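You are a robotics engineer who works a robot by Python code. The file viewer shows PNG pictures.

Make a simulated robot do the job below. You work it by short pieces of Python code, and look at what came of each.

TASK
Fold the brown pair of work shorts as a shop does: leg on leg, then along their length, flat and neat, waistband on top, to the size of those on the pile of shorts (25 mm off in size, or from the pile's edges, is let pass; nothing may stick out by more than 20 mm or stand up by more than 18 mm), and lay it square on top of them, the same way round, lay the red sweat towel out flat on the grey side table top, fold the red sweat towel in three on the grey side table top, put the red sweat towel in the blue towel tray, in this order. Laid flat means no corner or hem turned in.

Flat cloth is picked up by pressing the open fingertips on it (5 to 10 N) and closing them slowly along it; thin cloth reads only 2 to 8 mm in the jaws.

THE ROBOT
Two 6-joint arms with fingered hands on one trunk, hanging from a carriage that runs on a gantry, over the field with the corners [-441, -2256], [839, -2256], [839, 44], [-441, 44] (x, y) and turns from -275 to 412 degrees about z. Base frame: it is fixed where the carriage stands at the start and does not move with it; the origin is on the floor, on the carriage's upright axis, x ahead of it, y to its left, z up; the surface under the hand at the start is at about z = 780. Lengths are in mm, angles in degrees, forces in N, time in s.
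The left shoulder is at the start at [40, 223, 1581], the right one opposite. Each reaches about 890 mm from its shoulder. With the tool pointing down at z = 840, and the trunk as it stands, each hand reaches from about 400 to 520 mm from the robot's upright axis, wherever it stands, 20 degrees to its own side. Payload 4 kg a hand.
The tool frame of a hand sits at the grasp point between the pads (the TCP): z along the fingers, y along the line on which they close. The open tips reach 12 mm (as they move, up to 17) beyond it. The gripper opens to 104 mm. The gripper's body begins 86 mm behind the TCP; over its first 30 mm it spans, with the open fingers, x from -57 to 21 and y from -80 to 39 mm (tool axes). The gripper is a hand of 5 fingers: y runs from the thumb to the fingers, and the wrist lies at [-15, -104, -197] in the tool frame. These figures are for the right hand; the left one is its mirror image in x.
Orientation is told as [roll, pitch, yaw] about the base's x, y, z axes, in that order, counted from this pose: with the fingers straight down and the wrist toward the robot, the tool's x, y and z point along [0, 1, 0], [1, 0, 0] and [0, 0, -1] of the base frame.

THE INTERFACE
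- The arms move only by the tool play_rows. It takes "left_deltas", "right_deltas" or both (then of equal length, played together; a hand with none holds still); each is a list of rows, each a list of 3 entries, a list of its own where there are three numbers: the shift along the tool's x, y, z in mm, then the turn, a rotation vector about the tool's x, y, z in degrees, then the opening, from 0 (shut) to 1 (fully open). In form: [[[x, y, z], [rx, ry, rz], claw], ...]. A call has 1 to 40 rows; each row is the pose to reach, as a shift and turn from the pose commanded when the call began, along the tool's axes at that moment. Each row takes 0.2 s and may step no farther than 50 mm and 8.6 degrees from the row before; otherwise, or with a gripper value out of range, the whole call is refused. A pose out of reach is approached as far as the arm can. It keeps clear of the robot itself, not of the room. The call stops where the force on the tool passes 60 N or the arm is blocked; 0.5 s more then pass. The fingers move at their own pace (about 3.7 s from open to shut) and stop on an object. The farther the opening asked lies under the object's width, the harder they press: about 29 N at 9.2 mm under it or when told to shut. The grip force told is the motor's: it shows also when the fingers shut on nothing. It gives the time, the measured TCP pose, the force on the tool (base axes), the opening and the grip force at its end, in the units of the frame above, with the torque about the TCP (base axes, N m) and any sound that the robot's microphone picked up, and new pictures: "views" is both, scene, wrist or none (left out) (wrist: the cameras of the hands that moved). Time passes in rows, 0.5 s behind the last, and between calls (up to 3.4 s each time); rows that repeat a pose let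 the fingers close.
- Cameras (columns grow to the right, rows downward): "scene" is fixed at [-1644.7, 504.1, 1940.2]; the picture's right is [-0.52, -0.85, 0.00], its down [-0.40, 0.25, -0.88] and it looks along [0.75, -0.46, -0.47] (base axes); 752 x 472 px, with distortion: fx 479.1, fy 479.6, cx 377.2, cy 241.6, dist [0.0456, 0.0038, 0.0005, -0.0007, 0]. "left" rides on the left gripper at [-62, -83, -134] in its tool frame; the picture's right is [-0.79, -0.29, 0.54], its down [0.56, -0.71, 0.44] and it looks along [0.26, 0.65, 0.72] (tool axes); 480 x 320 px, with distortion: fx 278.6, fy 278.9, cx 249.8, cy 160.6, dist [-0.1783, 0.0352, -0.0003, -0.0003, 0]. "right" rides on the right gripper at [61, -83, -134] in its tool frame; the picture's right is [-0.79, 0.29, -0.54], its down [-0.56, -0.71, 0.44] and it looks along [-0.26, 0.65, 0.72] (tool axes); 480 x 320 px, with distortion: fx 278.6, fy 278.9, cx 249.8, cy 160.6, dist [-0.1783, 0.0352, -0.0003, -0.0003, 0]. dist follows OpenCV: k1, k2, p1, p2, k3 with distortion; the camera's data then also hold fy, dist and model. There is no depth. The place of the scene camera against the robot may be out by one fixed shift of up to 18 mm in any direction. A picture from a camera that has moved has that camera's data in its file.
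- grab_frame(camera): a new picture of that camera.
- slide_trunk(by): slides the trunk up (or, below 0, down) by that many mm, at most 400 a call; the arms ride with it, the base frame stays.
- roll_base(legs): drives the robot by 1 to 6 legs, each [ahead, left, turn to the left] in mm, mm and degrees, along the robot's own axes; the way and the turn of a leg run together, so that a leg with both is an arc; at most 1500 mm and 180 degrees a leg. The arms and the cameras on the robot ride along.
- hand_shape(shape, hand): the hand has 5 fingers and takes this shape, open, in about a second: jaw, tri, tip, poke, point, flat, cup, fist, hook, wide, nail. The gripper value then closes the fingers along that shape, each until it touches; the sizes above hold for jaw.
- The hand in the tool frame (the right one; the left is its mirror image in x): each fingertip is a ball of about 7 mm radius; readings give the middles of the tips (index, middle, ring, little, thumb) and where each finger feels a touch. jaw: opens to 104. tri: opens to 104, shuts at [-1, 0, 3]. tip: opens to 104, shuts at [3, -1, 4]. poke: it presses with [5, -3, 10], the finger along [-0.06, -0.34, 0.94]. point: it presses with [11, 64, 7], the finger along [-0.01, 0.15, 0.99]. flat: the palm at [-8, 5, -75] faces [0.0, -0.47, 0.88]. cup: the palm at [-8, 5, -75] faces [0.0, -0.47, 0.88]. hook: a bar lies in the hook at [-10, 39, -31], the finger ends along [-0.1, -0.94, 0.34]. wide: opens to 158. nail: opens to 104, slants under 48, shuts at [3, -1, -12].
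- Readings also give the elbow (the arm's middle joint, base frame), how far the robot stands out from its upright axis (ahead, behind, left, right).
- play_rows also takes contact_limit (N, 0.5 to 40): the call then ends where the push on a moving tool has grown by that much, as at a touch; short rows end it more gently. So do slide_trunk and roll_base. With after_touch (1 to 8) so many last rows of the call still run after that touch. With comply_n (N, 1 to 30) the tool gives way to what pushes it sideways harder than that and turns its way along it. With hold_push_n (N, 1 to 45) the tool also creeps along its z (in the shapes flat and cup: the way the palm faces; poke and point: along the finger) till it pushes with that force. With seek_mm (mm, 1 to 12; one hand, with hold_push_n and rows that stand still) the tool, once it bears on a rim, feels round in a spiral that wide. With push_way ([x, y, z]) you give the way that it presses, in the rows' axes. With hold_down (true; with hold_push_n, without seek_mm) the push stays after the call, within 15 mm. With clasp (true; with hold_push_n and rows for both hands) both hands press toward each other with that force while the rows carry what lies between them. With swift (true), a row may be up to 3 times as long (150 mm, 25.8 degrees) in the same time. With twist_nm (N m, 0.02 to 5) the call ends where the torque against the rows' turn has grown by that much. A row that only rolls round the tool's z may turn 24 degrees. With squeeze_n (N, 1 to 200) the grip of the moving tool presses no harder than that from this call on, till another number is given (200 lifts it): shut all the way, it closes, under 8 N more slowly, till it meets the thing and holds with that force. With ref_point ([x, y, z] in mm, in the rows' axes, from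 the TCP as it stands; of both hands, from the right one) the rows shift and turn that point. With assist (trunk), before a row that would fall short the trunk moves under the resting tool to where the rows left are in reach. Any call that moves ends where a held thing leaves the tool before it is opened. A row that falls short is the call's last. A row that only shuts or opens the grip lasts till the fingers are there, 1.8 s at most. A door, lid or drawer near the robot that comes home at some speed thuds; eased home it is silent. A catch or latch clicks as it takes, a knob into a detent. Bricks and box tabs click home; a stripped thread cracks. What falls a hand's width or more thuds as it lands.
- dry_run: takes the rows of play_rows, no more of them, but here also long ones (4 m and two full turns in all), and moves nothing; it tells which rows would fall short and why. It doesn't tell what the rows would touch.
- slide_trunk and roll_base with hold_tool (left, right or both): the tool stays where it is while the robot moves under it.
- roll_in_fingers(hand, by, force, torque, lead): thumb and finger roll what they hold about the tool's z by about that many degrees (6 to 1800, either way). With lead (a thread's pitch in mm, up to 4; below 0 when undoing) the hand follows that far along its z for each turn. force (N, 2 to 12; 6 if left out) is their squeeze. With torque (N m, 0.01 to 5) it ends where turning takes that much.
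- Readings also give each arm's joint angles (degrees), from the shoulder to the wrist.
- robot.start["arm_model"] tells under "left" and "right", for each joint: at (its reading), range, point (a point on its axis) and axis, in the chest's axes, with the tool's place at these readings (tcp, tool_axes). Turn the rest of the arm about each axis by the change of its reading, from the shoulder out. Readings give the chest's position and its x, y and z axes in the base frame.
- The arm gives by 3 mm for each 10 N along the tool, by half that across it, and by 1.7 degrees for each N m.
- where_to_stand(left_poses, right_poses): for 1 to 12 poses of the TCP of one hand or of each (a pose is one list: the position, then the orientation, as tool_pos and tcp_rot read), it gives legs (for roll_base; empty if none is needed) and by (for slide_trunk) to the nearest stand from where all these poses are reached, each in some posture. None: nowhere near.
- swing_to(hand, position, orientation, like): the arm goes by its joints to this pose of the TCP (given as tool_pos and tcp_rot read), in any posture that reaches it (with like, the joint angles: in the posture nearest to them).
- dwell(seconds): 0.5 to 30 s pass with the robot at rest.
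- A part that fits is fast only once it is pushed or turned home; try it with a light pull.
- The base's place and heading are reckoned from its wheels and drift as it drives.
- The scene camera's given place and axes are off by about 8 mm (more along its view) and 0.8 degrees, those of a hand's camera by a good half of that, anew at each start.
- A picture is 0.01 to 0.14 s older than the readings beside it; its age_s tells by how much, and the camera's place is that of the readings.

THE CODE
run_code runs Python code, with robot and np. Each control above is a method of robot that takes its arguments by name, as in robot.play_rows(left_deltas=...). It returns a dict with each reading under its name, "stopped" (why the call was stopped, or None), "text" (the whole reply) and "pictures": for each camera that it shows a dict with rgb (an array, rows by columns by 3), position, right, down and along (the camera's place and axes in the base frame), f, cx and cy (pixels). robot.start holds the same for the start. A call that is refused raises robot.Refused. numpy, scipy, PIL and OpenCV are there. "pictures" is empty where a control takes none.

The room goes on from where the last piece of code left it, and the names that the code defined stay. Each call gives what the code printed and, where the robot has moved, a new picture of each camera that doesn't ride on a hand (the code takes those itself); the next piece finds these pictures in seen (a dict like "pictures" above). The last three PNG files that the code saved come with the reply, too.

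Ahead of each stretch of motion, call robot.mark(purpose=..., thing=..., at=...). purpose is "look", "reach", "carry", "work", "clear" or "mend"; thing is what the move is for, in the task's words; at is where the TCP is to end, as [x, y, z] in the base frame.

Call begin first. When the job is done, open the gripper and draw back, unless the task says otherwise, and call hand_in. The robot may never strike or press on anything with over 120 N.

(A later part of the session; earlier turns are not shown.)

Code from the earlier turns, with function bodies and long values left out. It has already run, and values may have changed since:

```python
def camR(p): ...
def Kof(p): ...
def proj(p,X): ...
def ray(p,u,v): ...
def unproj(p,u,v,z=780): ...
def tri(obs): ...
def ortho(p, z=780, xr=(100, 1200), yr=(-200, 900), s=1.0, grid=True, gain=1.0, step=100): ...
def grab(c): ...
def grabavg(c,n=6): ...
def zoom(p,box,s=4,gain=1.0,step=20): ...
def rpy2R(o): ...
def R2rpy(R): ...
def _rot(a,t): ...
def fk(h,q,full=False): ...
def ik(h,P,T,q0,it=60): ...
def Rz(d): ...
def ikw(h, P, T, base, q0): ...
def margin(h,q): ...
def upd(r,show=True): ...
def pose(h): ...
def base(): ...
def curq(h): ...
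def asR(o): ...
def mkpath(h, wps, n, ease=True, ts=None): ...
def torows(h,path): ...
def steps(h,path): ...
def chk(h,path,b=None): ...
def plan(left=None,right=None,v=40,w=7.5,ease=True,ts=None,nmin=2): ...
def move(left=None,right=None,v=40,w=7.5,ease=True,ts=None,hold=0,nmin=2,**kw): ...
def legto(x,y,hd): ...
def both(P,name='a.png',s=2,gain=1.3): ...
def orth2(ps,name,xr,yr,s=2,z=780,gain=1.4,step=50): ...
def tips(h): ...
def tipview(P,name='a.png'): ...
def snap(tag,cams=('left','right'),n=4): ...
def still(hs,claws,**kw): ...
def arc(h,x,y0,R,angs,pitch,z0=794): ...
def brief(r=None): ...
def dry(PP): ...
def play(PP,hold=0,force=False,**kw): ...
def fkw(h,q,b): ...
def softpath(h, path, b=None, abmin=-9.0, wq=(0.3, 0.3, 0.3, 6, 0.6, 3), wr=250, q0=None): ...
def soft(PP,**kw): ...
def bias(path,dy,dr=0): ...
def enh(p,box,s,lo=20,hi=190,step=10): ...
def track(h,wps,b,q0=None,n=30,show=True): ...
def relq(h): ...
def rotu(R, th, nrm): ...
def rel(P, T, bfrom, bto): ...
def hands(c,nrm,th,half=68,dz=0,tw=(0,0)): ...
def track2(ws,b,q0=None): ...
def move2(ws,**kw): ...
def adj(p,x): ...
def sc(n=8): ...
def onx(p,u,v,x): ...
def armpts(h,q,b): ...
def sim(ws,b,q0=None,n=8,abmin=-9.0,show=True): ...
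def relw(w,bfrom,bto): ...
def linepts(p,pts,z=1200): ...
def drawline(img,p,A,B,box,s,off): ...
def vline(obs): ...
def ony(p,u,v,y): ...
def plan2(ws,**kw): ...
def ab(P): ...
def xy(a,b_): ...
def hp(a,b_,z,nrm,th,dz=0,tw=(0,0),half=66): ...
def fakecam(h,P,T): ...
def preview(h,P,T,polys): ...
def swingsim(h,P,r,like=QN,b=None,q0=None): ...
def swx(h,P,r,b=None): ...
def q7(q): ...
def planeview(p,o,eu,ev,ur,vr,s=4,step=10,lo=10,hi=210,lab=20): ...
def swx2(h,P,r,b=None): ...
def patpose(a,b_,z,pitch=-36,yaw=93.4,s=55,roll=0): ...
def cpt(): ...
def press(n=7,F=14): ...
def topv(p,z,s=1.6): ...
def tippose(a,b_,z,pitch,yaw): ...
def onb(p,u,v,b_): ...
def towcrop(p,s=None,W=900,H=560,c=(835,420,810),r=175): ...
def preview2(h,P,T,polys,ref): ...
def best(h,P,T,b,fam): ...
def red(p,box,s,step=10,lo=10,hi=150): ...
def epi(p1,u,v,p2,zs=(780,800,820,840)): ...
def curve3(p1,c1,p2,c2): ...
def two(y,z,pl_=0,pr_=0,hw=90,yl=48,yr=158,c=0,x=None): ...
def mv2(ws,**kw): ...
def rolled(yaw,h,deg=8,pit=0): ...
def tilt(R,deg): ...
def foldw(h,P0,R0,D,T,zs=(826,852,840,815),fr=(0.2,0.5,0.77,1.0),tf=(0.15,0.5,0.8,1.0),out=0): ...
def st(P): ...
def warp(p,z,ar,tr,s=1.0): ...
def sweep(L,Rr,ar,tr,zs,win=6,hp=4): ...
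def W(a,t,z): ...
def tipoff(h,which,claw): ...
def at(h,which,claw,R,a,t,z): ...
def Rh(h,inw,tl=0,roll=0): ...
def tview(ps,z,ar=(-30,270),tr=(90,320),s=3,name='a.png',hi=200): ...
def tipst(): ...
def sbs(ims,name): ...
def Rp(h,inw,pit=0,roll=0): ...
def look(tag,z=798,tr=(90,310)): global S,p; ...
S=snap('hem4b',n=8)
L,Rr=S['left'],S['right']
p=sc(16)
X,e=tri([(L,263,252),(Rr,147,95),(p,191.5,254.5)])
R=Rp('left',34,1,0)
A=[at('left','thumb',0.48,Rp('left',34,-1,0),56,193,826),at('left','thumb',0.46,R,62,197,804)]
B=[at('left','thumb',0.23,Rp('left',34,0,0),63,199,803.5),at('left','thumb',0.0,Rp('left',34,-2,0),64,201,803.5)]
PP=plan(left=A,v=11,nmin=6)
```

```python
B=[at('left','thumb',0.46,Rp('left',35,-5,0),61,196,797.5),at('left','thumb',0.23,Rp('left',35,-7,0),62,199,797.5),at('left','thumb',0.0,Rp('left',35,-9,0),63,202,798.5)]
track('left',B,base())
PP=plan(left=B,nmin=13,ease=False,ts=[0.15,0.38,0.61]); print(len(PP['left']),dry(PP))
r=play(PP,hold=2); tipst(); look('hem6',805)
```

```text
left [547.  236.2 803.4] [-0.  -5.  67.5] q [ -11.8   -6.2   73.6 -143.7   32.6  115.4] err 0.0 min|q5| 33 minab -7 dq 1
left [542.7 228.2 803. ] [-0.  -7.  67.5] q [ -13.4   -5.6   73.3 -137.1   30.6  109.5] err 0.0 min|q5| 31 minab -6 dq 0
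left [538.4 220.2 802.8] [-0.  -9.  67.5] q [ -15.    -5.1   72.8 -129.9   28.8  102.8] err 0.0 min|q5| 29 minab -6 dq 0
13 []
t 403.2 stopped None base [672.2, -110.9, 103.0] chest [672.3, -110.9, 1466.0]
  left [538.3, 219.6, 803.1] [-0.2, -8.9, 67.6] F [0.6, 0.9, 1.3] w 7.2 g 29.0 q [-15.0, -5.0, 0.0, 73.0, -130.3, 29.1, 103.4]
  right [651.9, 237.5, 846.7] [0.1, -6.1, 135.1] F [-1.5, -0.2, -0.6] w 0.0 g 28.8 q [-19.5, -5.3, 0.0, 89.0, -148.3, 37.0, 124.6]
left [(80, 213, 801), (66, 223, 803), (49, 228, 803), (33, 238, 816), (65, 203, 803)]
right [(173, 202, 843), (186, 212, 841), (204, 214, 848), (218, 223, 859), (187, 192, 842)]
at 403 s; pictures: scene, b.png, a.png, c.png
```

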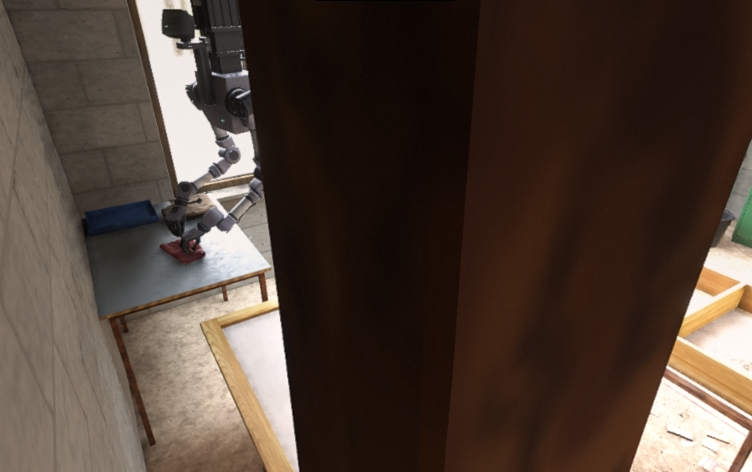

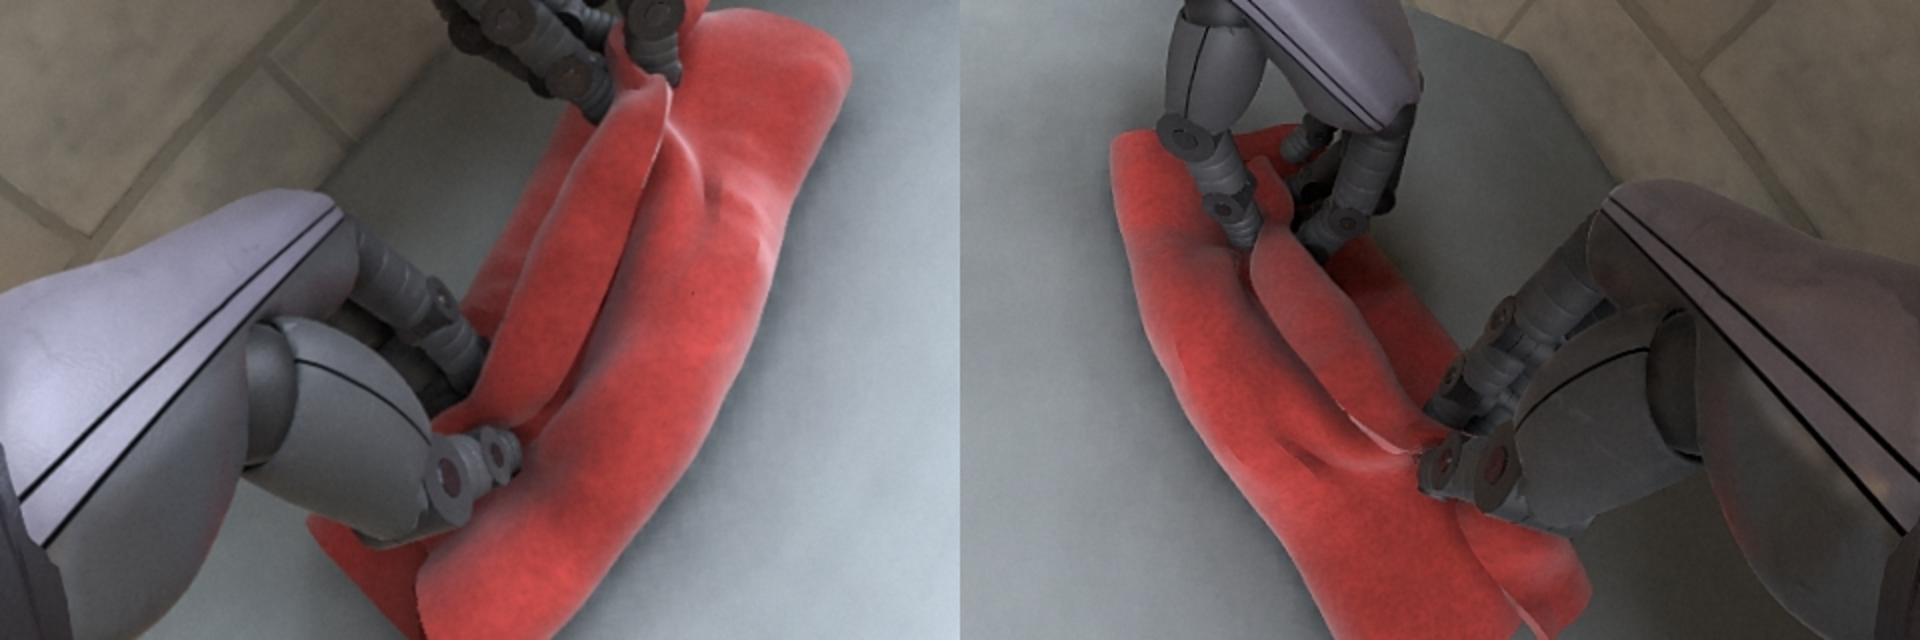

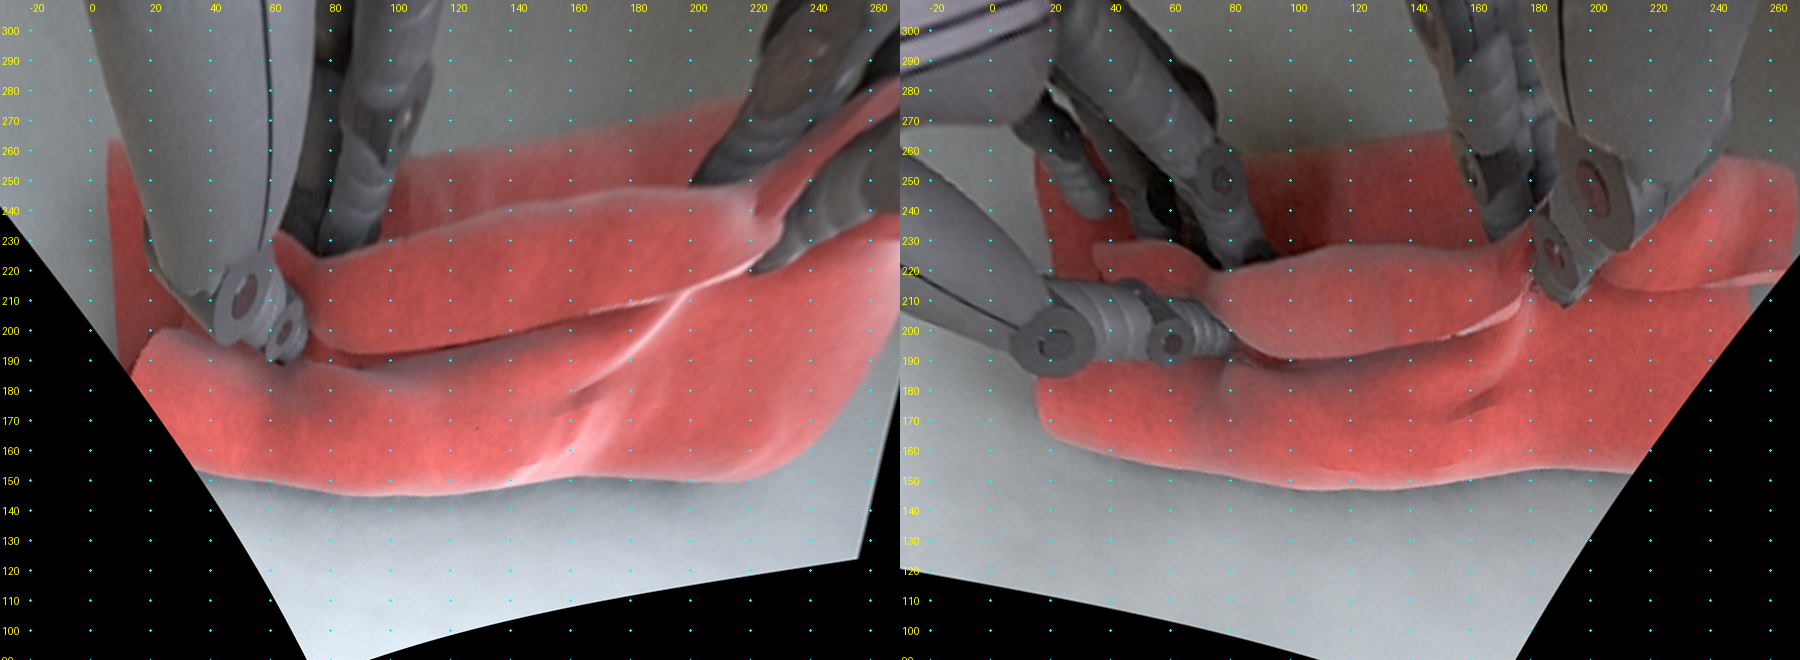

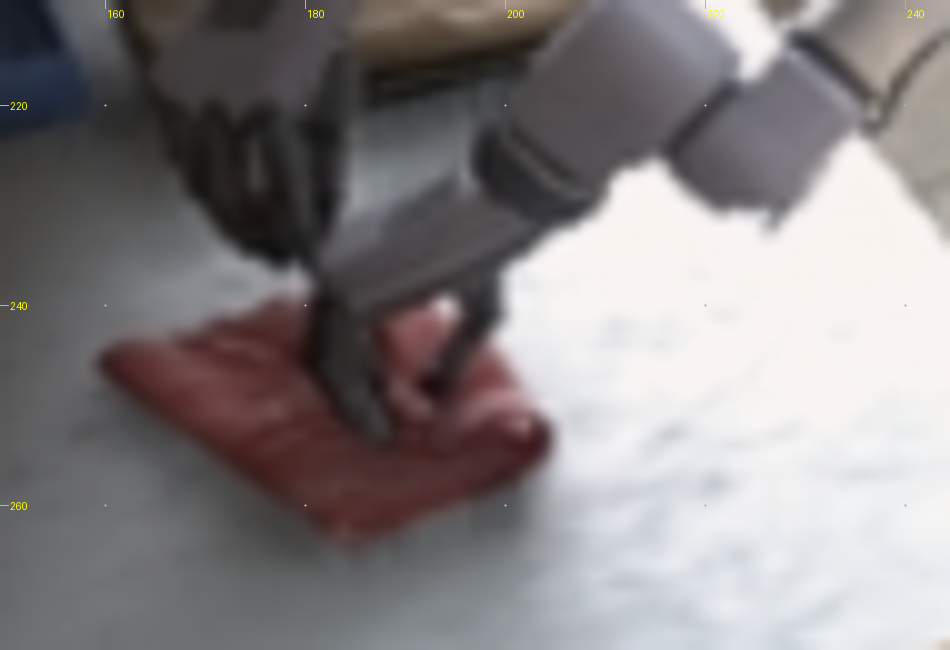

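```python
Wp={'left':[(W(58,196,835),Rp('left',34,-6,0),0),(W(46,160,864),Rp('left',33,-4,0),0),(W(43,122,866),Rp('left',33,-3,0),0),(W(42,92,850),Rp('left',33,-3,0),0)],
    'right':[(W(183,195,853),Rp('right',33,-6,0),0),(W(184,172,865),Rp('right',33,-4,0),0),(W(184,140,866),Rp('right',33,-3,0),0),(W(184,110,850),Rp('right',33,-3,0),0)]}
for h in Wp: track(h,Wp[h],base())
robot.mark(purpose='mend',thing='red sweat towel (open the over-rolled second fold)',at=Wp['left'][-1][0].round().tolist())
PP=plan(**Wp,v=16,nmin=12,ts=[1,2.2,3.2,4.1]); print(len(PP['right']),dry(PP))
r=play(PP); tipst(); look('back1',835,tr=(30,250))
```

```text
left [532.2 206.9 835. ] [ 0.  -6.  68.5] q [ -18.7   -3.9   85.7 -143.9   36.5  119.4] err 0.0 min|q5| 29 minab -5 dq 1
left [528.3 169.2 864. ] [ 0.  -4.  69.5] q [ -25.5   -2.7   97.9 -149.2   41.6  126.9] err 0.0 min|q5| 37 minab -4 dq 0
left [533.6 131.4 866. ] [ 0.  -3.  69.5] q [ -31.4   -2.7  101.8 -148.9   40.7  125.9] err 0.0 min|q5| 41 minab -3 dq 0
left [539.1 101.9 850. ] [ 0.  -3.  69.5] q [ -35.1   -2.8   99.5 -144.6   35.8  120.3] err 0.0 min|q5| 36 minab -3 dq 0
right [654.5 233.  853. ] [  0.   -6.  135.5] q [ -20.5   -5.2   91.1 -148.7   38.3  124.9] err 0.0 min|q5| 37 minab -5 dq 0
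right [660.4 210.7 865. ] [  0.   -4.  135.5] q [ -24.1   -5.8   97.2 -152.8   41.8  128.1] err 0.0 min|q5| 38 minab -6 dq 0
right [667.3 179.5 866. ] [  0.   -3.  135.5] q [ -29.    -6.5  100.5 -153.2   41.3  127.1] err 0.0 min|q5| 41 minab -6 dq 0
right [673.8 150.2 850. ] [  0.   -3.  135.5] q [ -32.8   -6.8   98.5 -149.5   36.5  122.1] err 0.0 min|q5| 36 minab -7 dq 0
16 []
t 406.9 stopped None base [672.2, -110.9, 103.0] chest [672.3, -110.9, 1465.9]
  left [542.2, 102.4, 849.9] [-0.2, -2.8, 69.8] F [12.7, 5.1, -0.8] w 2.4 g 28.5 q [-35.0, -3.5, 0.0, 99.6, -145.4, 36.0, 120.7]
  right [671.2, 148.1, 850.1] [0.2, -2.9, 135.4] F [-13.9, -4.6, 0.9] w 0.0 g 28.7 q [-33.1, -7.2, 0.0, 98.6, -149.8, 36.5, 122.1]
left [(58, 100, 846), (43, 108, 846), (25, 108, 849), (11, 119, 862), (44, 88, 849)]
right [(172, 112, 845), (186, 120, 844), (203, 123, 851), (217, 132, 862), (186, 101, 847)]
at 407 s; pictures: scene, b.png, a.png, c.png
```

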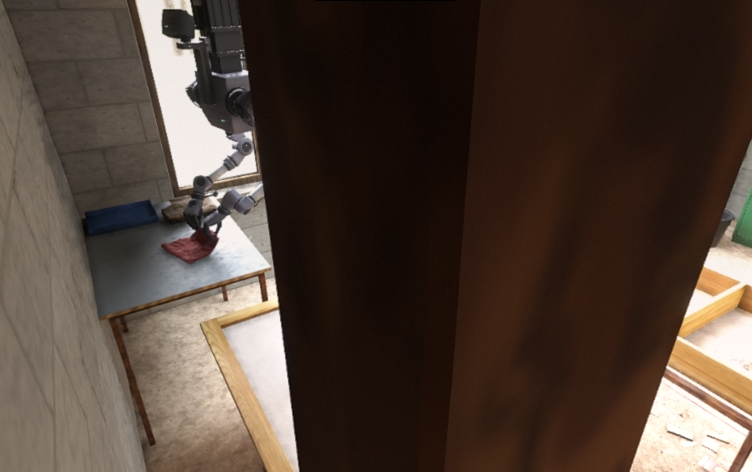

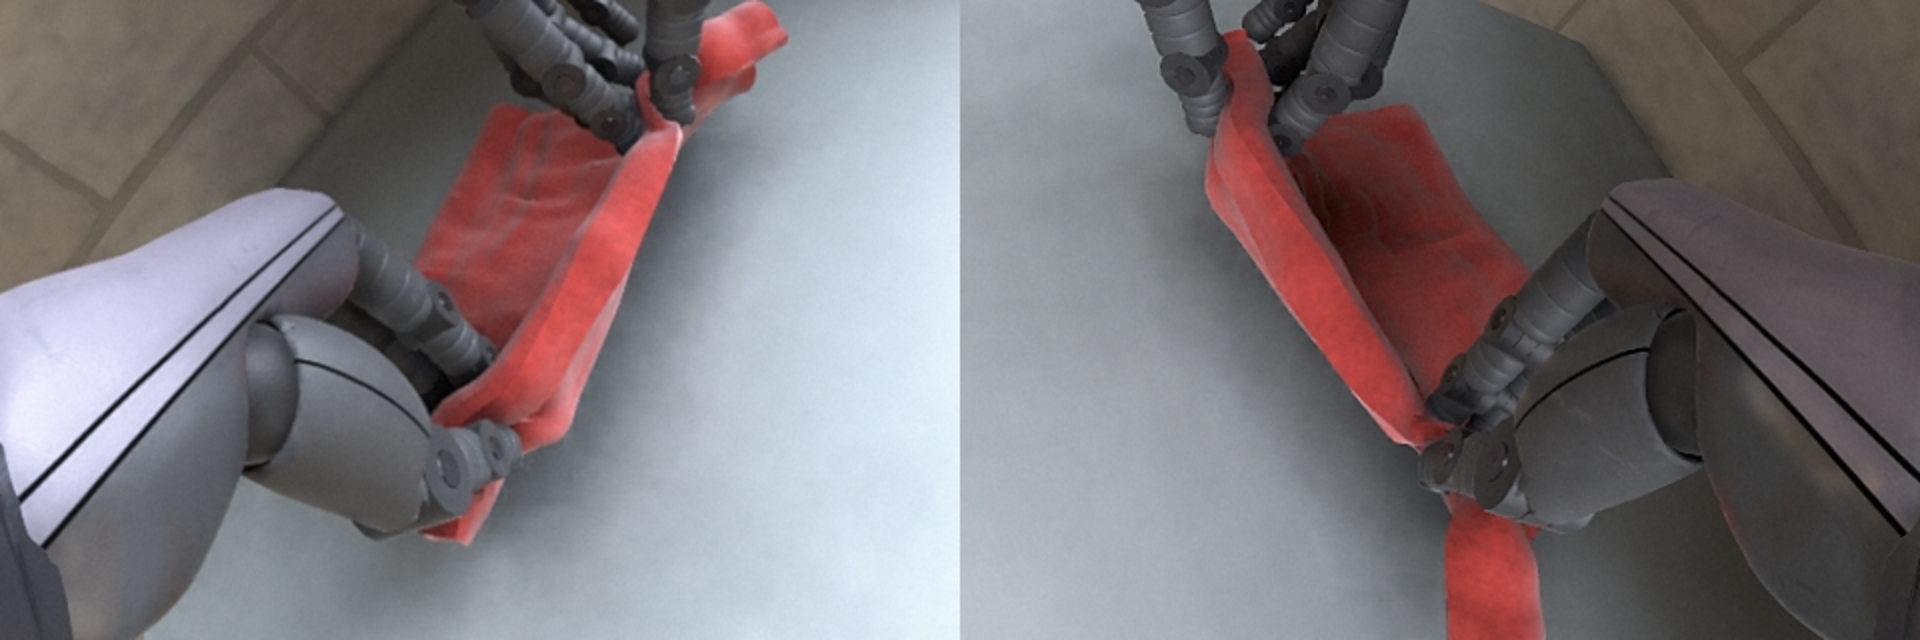

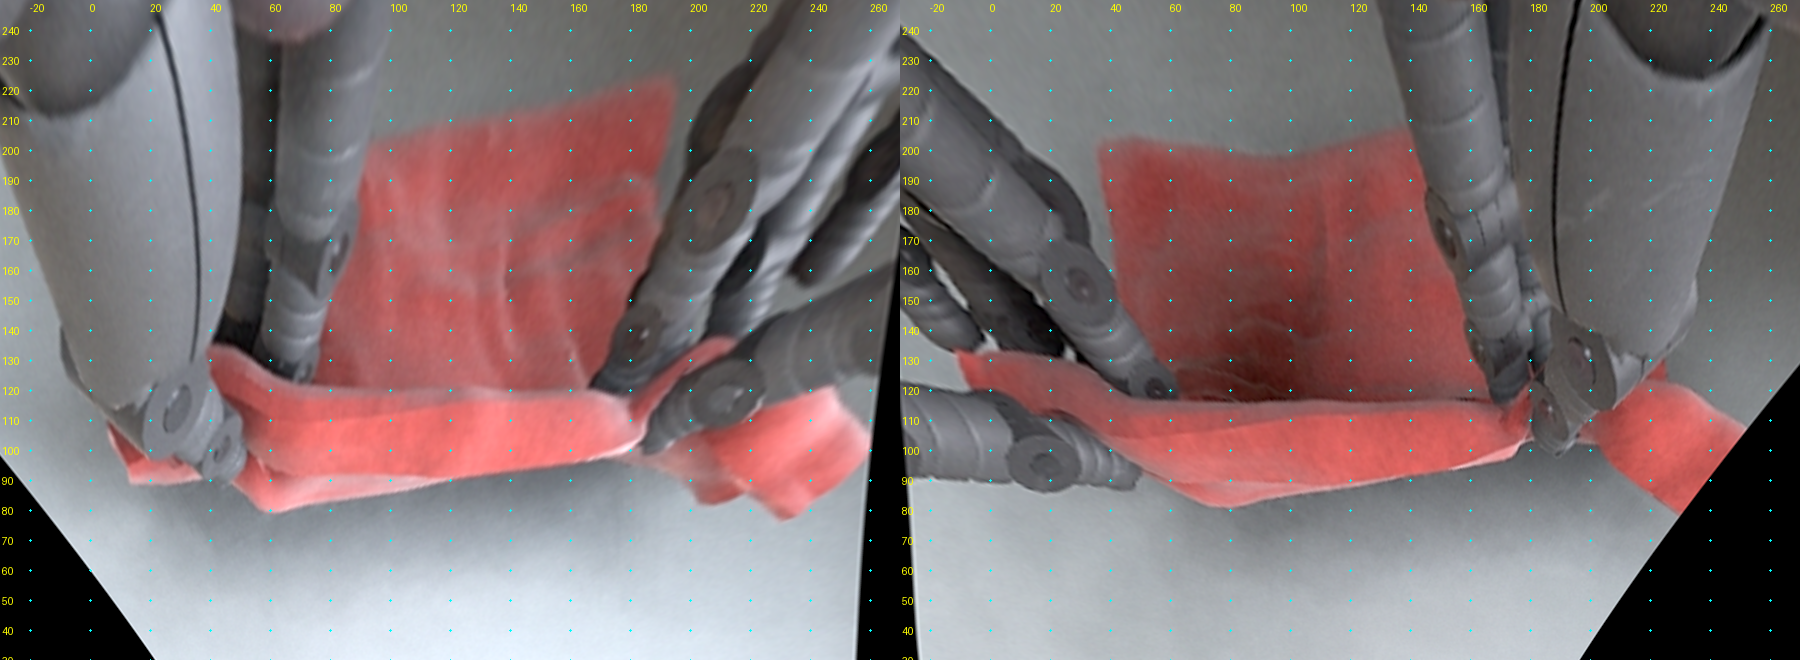

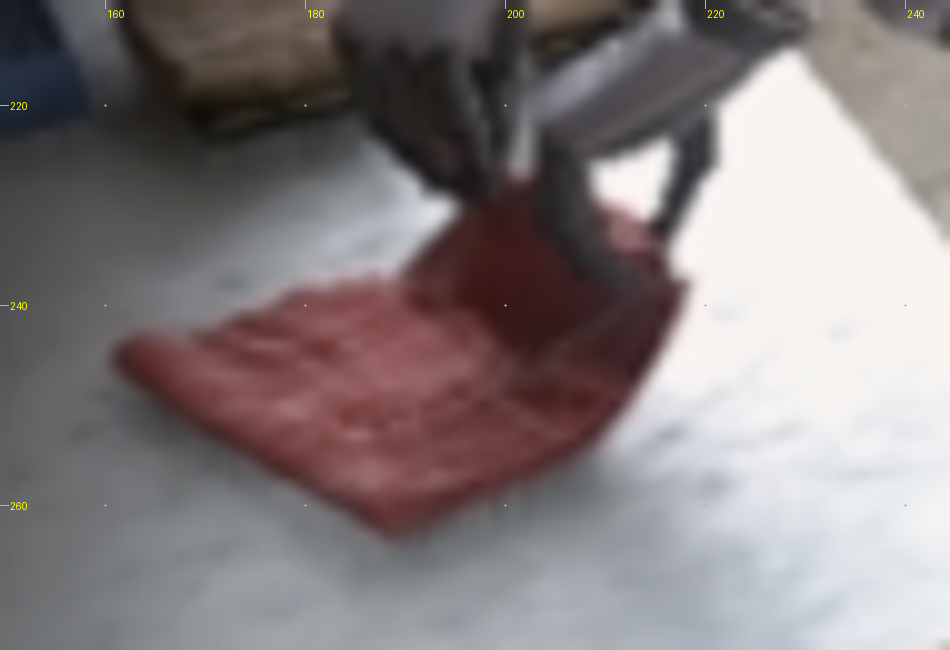

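```python
p=sc(16)
tview([p],786,tr=(60,330),ar=(-40,280),s=3,name='a.png',hi=200)
tview([S['left'],S['right']],788,tr=(100,330),name='b.png',hi=200)
red(p,(155,222,225,268),16,5,20,170).save('c.png')
```

```text
at 407 s; pictures: a.png, b.png, c.png
```

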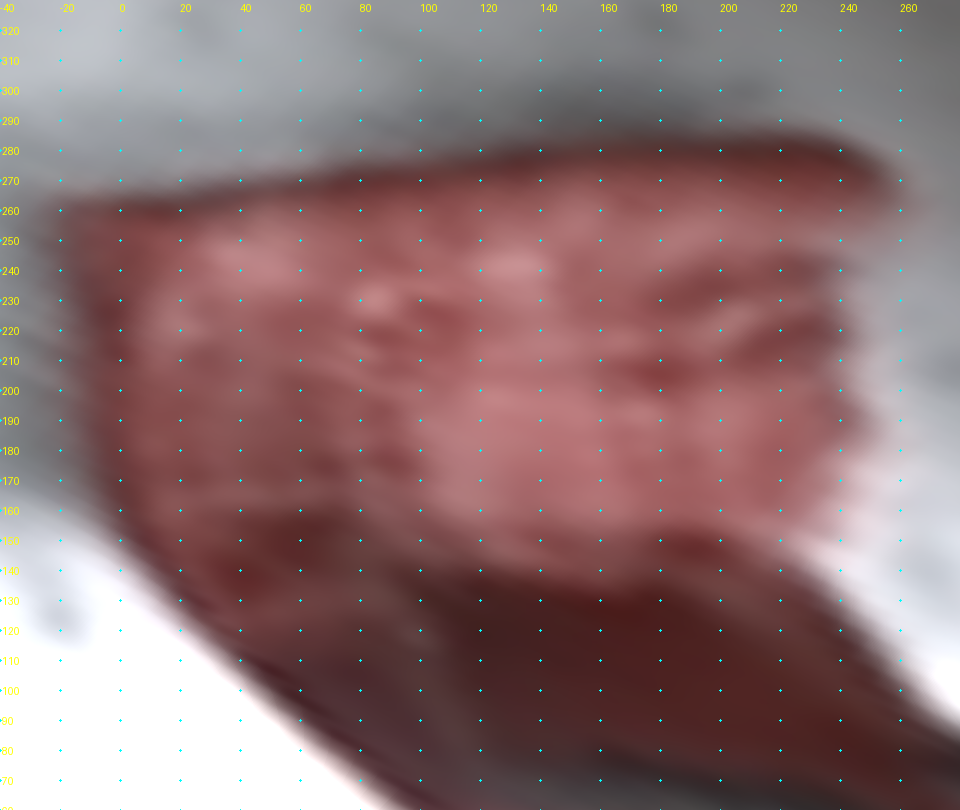

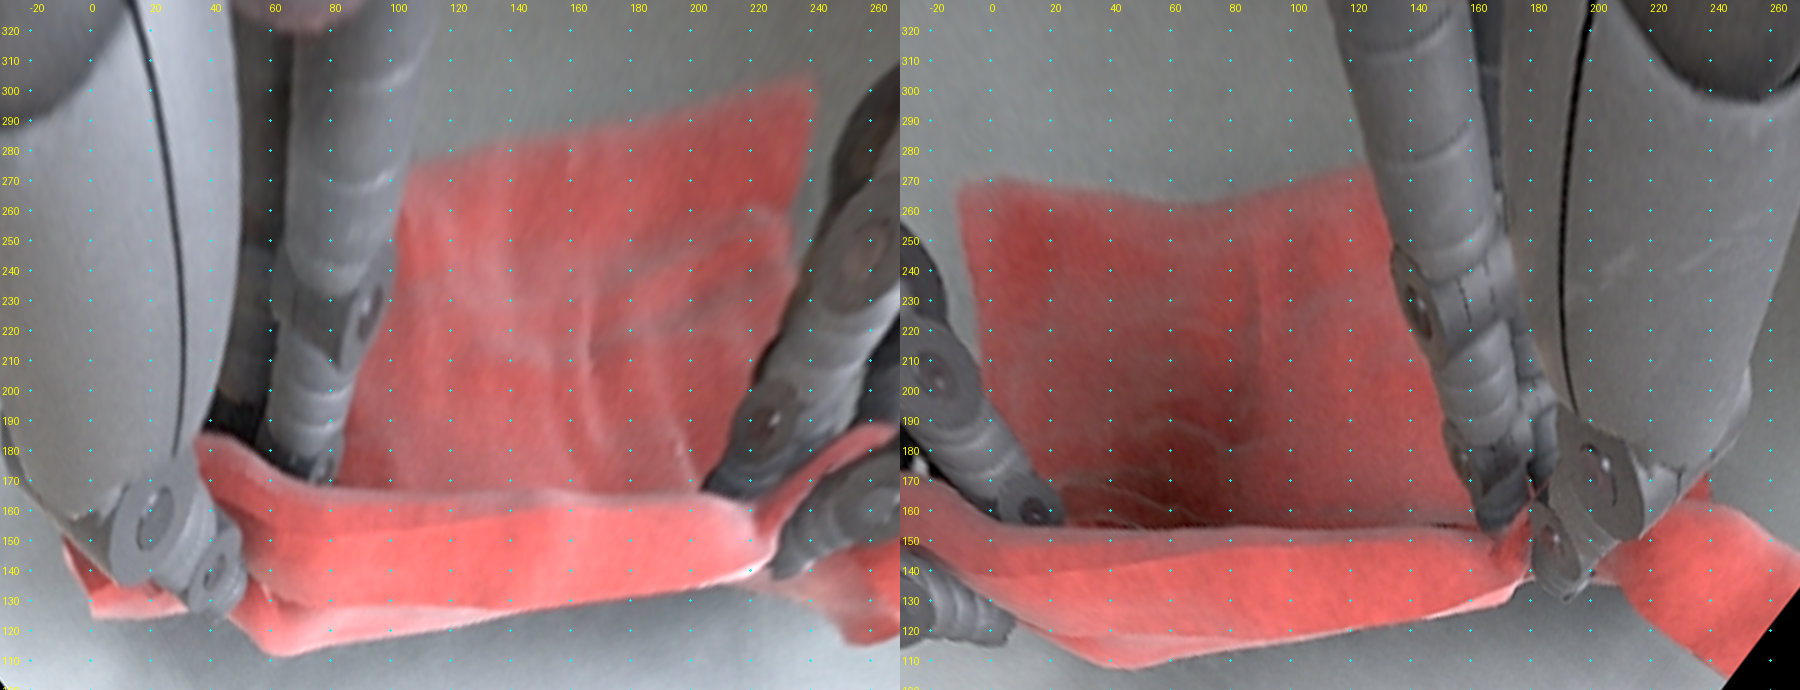

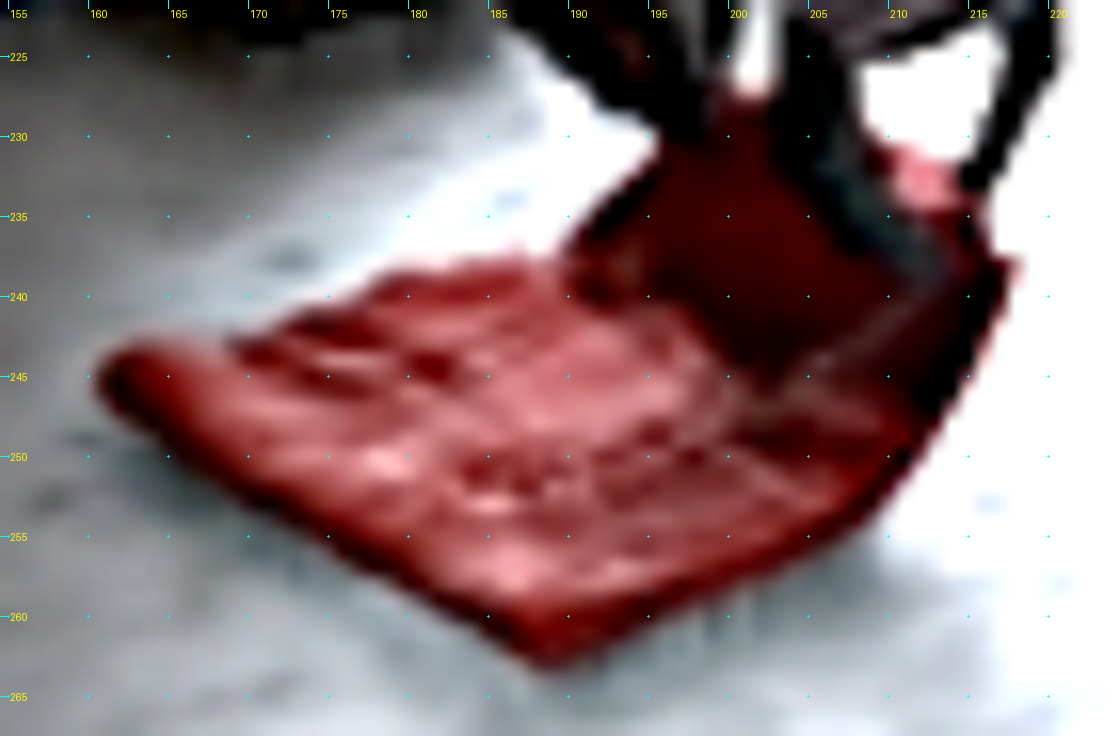

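```python
Wp={'left':[(W(46,112,860),Rp('left',33,-3,0),0),(W(45,140,853),Rp('left',33,-3,0),0),(W(44,163,834),Rp('left',33,-3,0),0),(W(43,176,812),Rp('left',33,-3,0),0)],
    'right':[(W(175,132,862),Rp('right',33,-3,0),0),(W(173,163,856),Rp('right',33,-3,0),0),(W(172,190,836),Rp('right',33,-3,0),0),(W(171,205,812),Rp('right',33,-3,0),0)]}
for h in Wp: track(h,Wp[h],base())
robot.mark(purpose='work',thing='red sweat towel (fold the near third over)',at=Wp['left'][-1][0].round().tolist())
PP=plan(**Wp,v=16,nmin=10,ts=[1,2.1,3.2,4.2]); print(len(PP['right']),dry(PP))
r=play(PP); tipst(); look('fold3',798)
```

```text
left [538.7 122.3 860. ] [ 0.  -3.  69.5] q [ -32.6   -3.3  101.  -148.    39.   123.9] err 0.0 min|q5| 36 minab -3 dq 0
left [531.6 149.4 853. ] [ 0.  -3.  69.5] q [ -27.8   -2.9   97.4 -148.7   39.9  125.4] err 0.0 min|q5| 39 minab -3 dq 0
left [525.7 171.7 834. ] [ 0.  -3.  69.5] q [ -23.1   -2.6   90.7 -147.4   38.1  124.1] err 0.0 min|q5| 38 minab -3 dq 0
left [521.9 184.1 812. ] [ 0.  -3.  69.5] q [ -19.6   -2.5   83.5 -144.6   34.9  120.8] err 0.0 min|q5| 35 minab -3 dq 0
right [660.3 169.7 862. ] [  0.   -3.  135.5] q [ -30.2   -8.2   99.9 -153.5   40.   125.3] err 0.0 min|q5| 37 minab -8 dq 0
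right [651.6 199.6 856. ] [  0.   -3.  135.5] q [ -24.8   -7.8   96.  -154.8   40.9  127.4] err 0.0 min|q5| 40 minab -8 dq 0
right [644.8 225.7 836. ] [  0.   -3.  135.5] q [ -19.3   -7.1   88.4 -153.8   38.6  127. ] err 0.0 min|q5| 39 minab -8 dq 0
right [640.6 240.2 812. ] [  0.   -3.  135.5] q [ -15.3   -6.7   80.2 -151.3   34.7  124.4] err 0.0 min|q5| 35 minab -7 dq 0
12 []
t 409.6 stopped None base [672.2, -110.9, 103.0] chest [672.3, -110.9, 1466.0]
  left [520.9, 184.3, 812.8] [0.1, -3.0, 69.4] F [5.1, 3.5, -0.3] w 2.4 g 28.6 q [-19.6, -2.4, 0.0, 83.7, -144.8, 35.1, 120.9]
  right [641.6, 240.9, 812.5] [0.0, -2.8, 135.5] F [-6.4, -3.2, 0.6] w 0.0 g 28.9 q [-15.2, -6.5, 0.0, 80.4, -151.6, 35.0, 124.9]
left [(55, 184, 809), (40, 192, 809), (22, 193, 812), (8, 204, 825), (41, 173, 812)]
right [(163, 209, 808), (177, 218, 806), (194, 220, 813), (208, 229, 825), (177, 198, 808)]
at 410 s; pictures: scene, b.png, a.png, c.png
```

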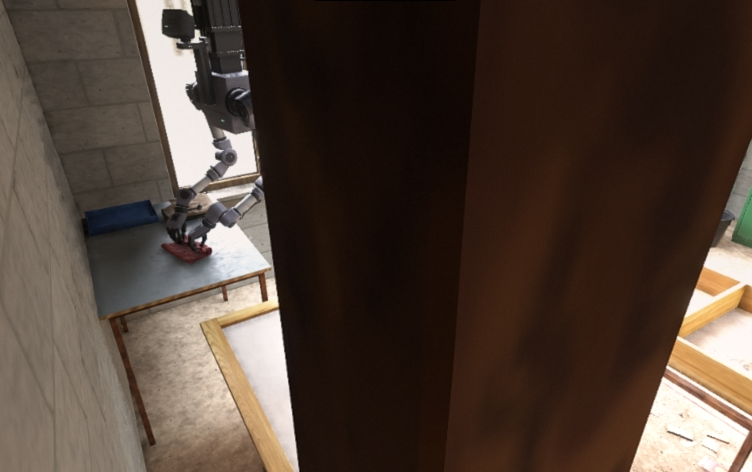

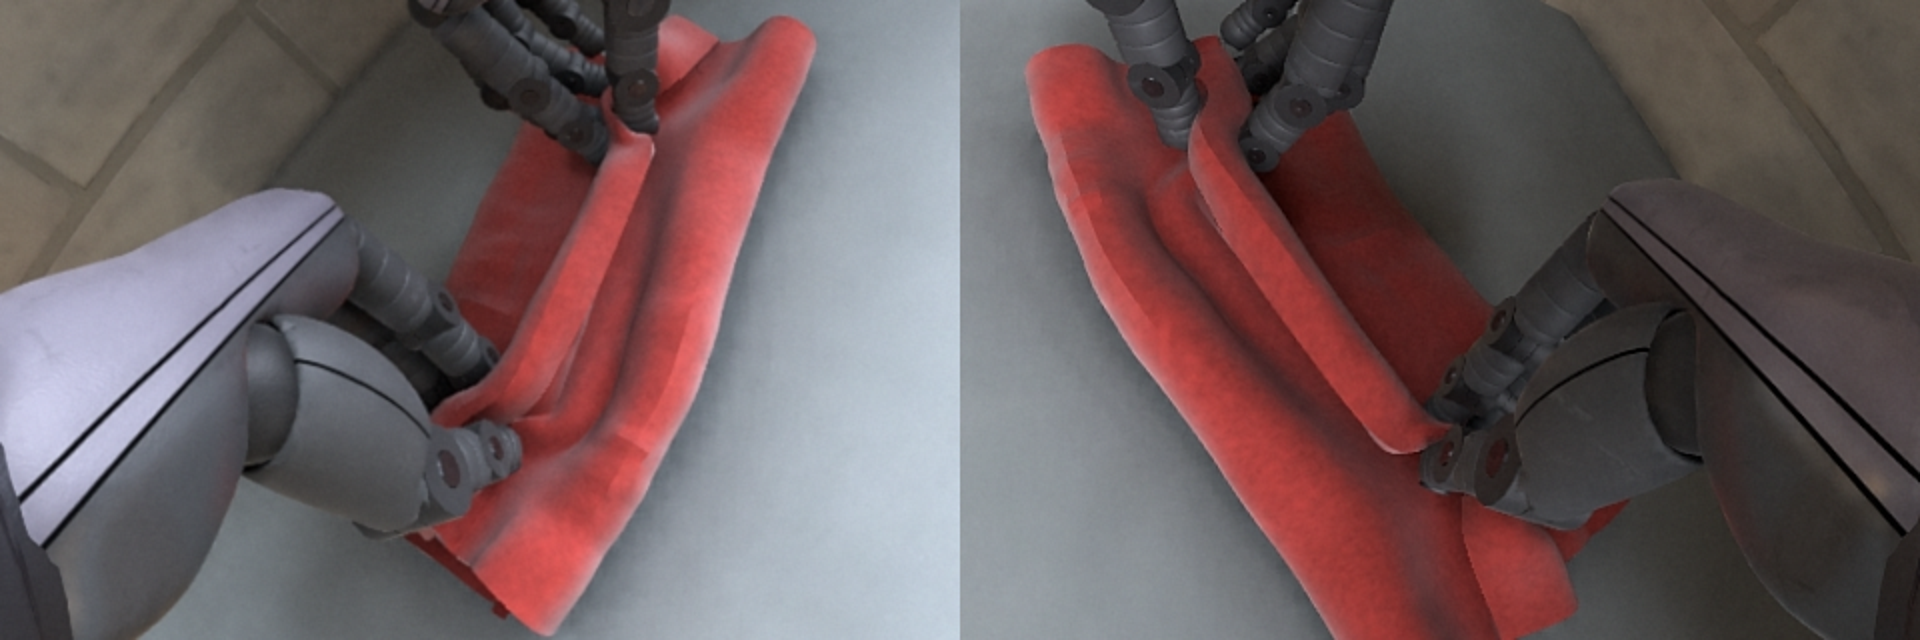

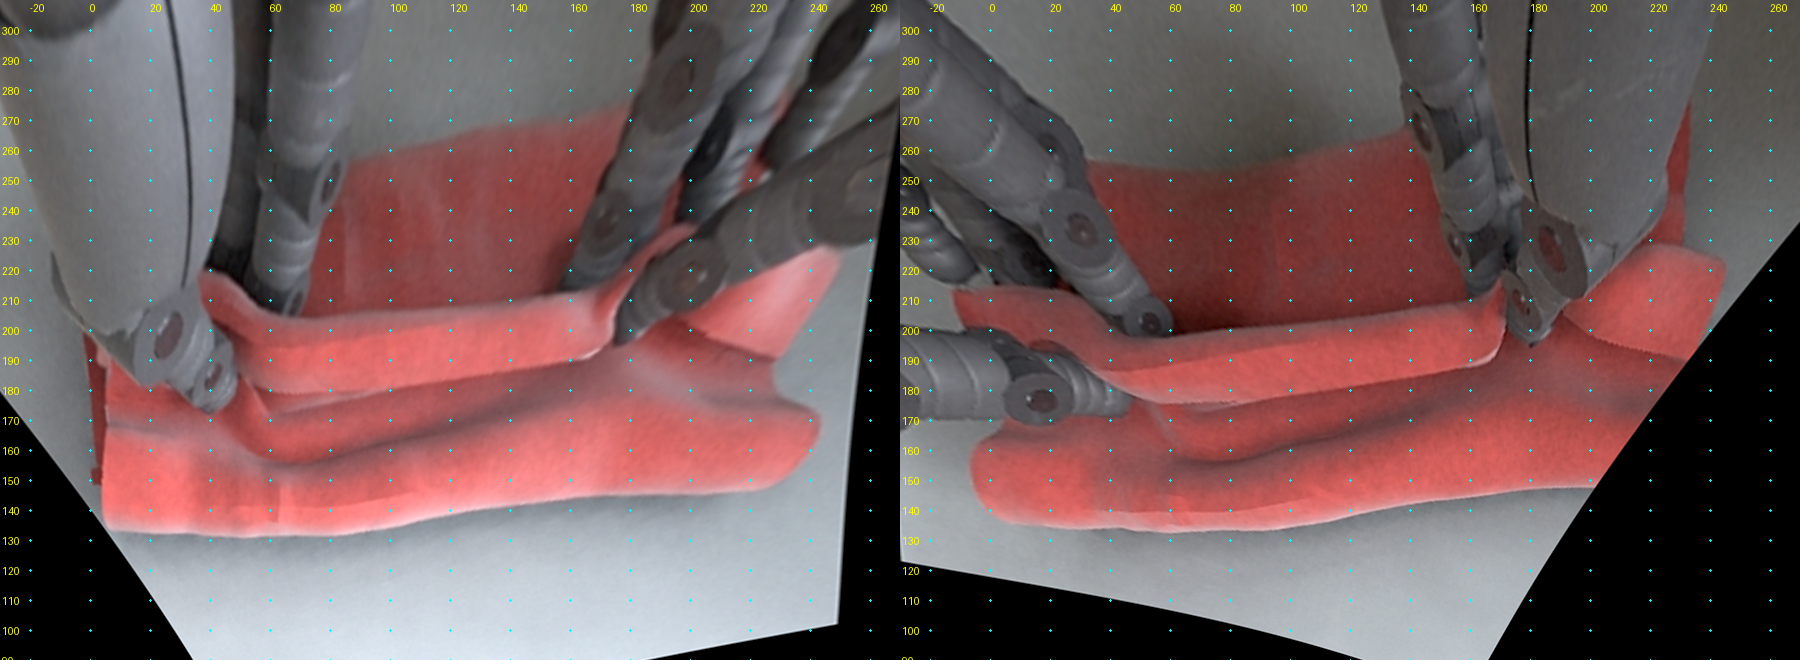

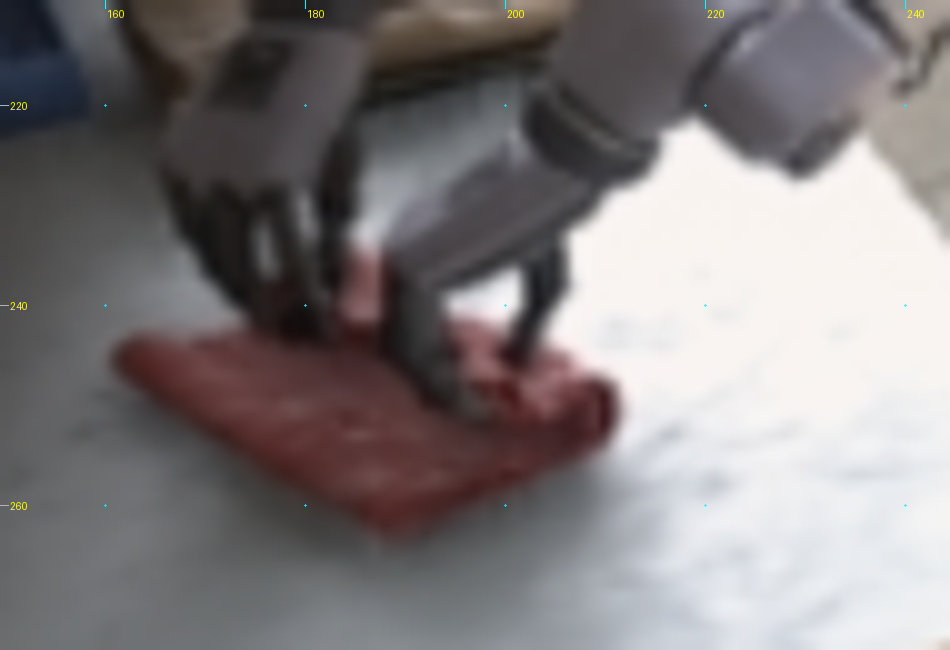

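```python
Wp={}
for h,a0,t0,z0 in(('left',42,173,812),('right',177,198,809)):
    Wp[h]=[at(h,'thumb',0.2,Rp(h,31,-6,0),a0,t0+3,z0+1),at(h,'thumb',0.45,Rp(h,29,-8,0),a0+(0 if h=='left' else 6),t0+10,z0+5)]
    track(h,Wp[h],base())
robot.mark(purpose='clear',thing='red sweat towel (let go of the second flap)',at=Wp['left'][-1][0].round().tolist())
PP=plan(**Wp,nmin=10,ease=False,ts=[0.22,0.45]); print(dry(PP))
r=play(PP); tipst(); look('rel5',798)
```

```text
left [526.5 200.5 818.1] [ 0.  -6.  71.5] q [ -19.    -3.6   82.3 -142.    31.7  119. ] err 0.0 min|q5| 32 minab -4 dq 0
left [528.  219.7 824.5] [-0.  -8.  73.5] q [ -17.5   -4.5   81.4 -141.6   29.8  119.6] err 0.0 min|q5| 30 minab -5 dq 0
right [635.3 250.2 815.1] [  0.   -6.  133.5] q [ -15.    -7.1   78.5 -147.3   30.7  121.9] err 0.0 min|q5| 31 minab -7 dq 0
right [631.7 268.3 821.5] [  0.   -8.  131.5] q [ -13.5   -7.1   77.5 -146.1   28.8  122.5] err 0.0 min|q5| 29 minab -7 dq 0
[]
t 412.1 stopped None base [672.2, -110.9, 103.0] chest [672.4, -111.0, 1466.0]
  left [526.9, 218.9, 824.0] [0.3, -8.0, 73.3] F [-0.6, 0.5, 0.6] w 44.0 g 0.0 q [-17.5, -4.5, 0.0, 81.4, -141.5, 29.7, 119.3]
  right [633.8, 269.3, 821.0] [-0.6, -8.1, 132.0] F [-0.2, -0.3, -0.2] w 44.4 g 0.1 q [-13.5, -6.9, 0.0, 77.5, -145.9, 28.5, 121.7]
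left [(78, 231, 825), (61, 240, 824), (46, 248, 827), (26, 259, 840), (41, 183, 817)]
right [(149, 257, 821), (164, 266, 822), (181, 276, 825), (200, 285, 838), (186, 209, 814)]
at 412 s; pictures: scene, b.png, a.png, c.png
```

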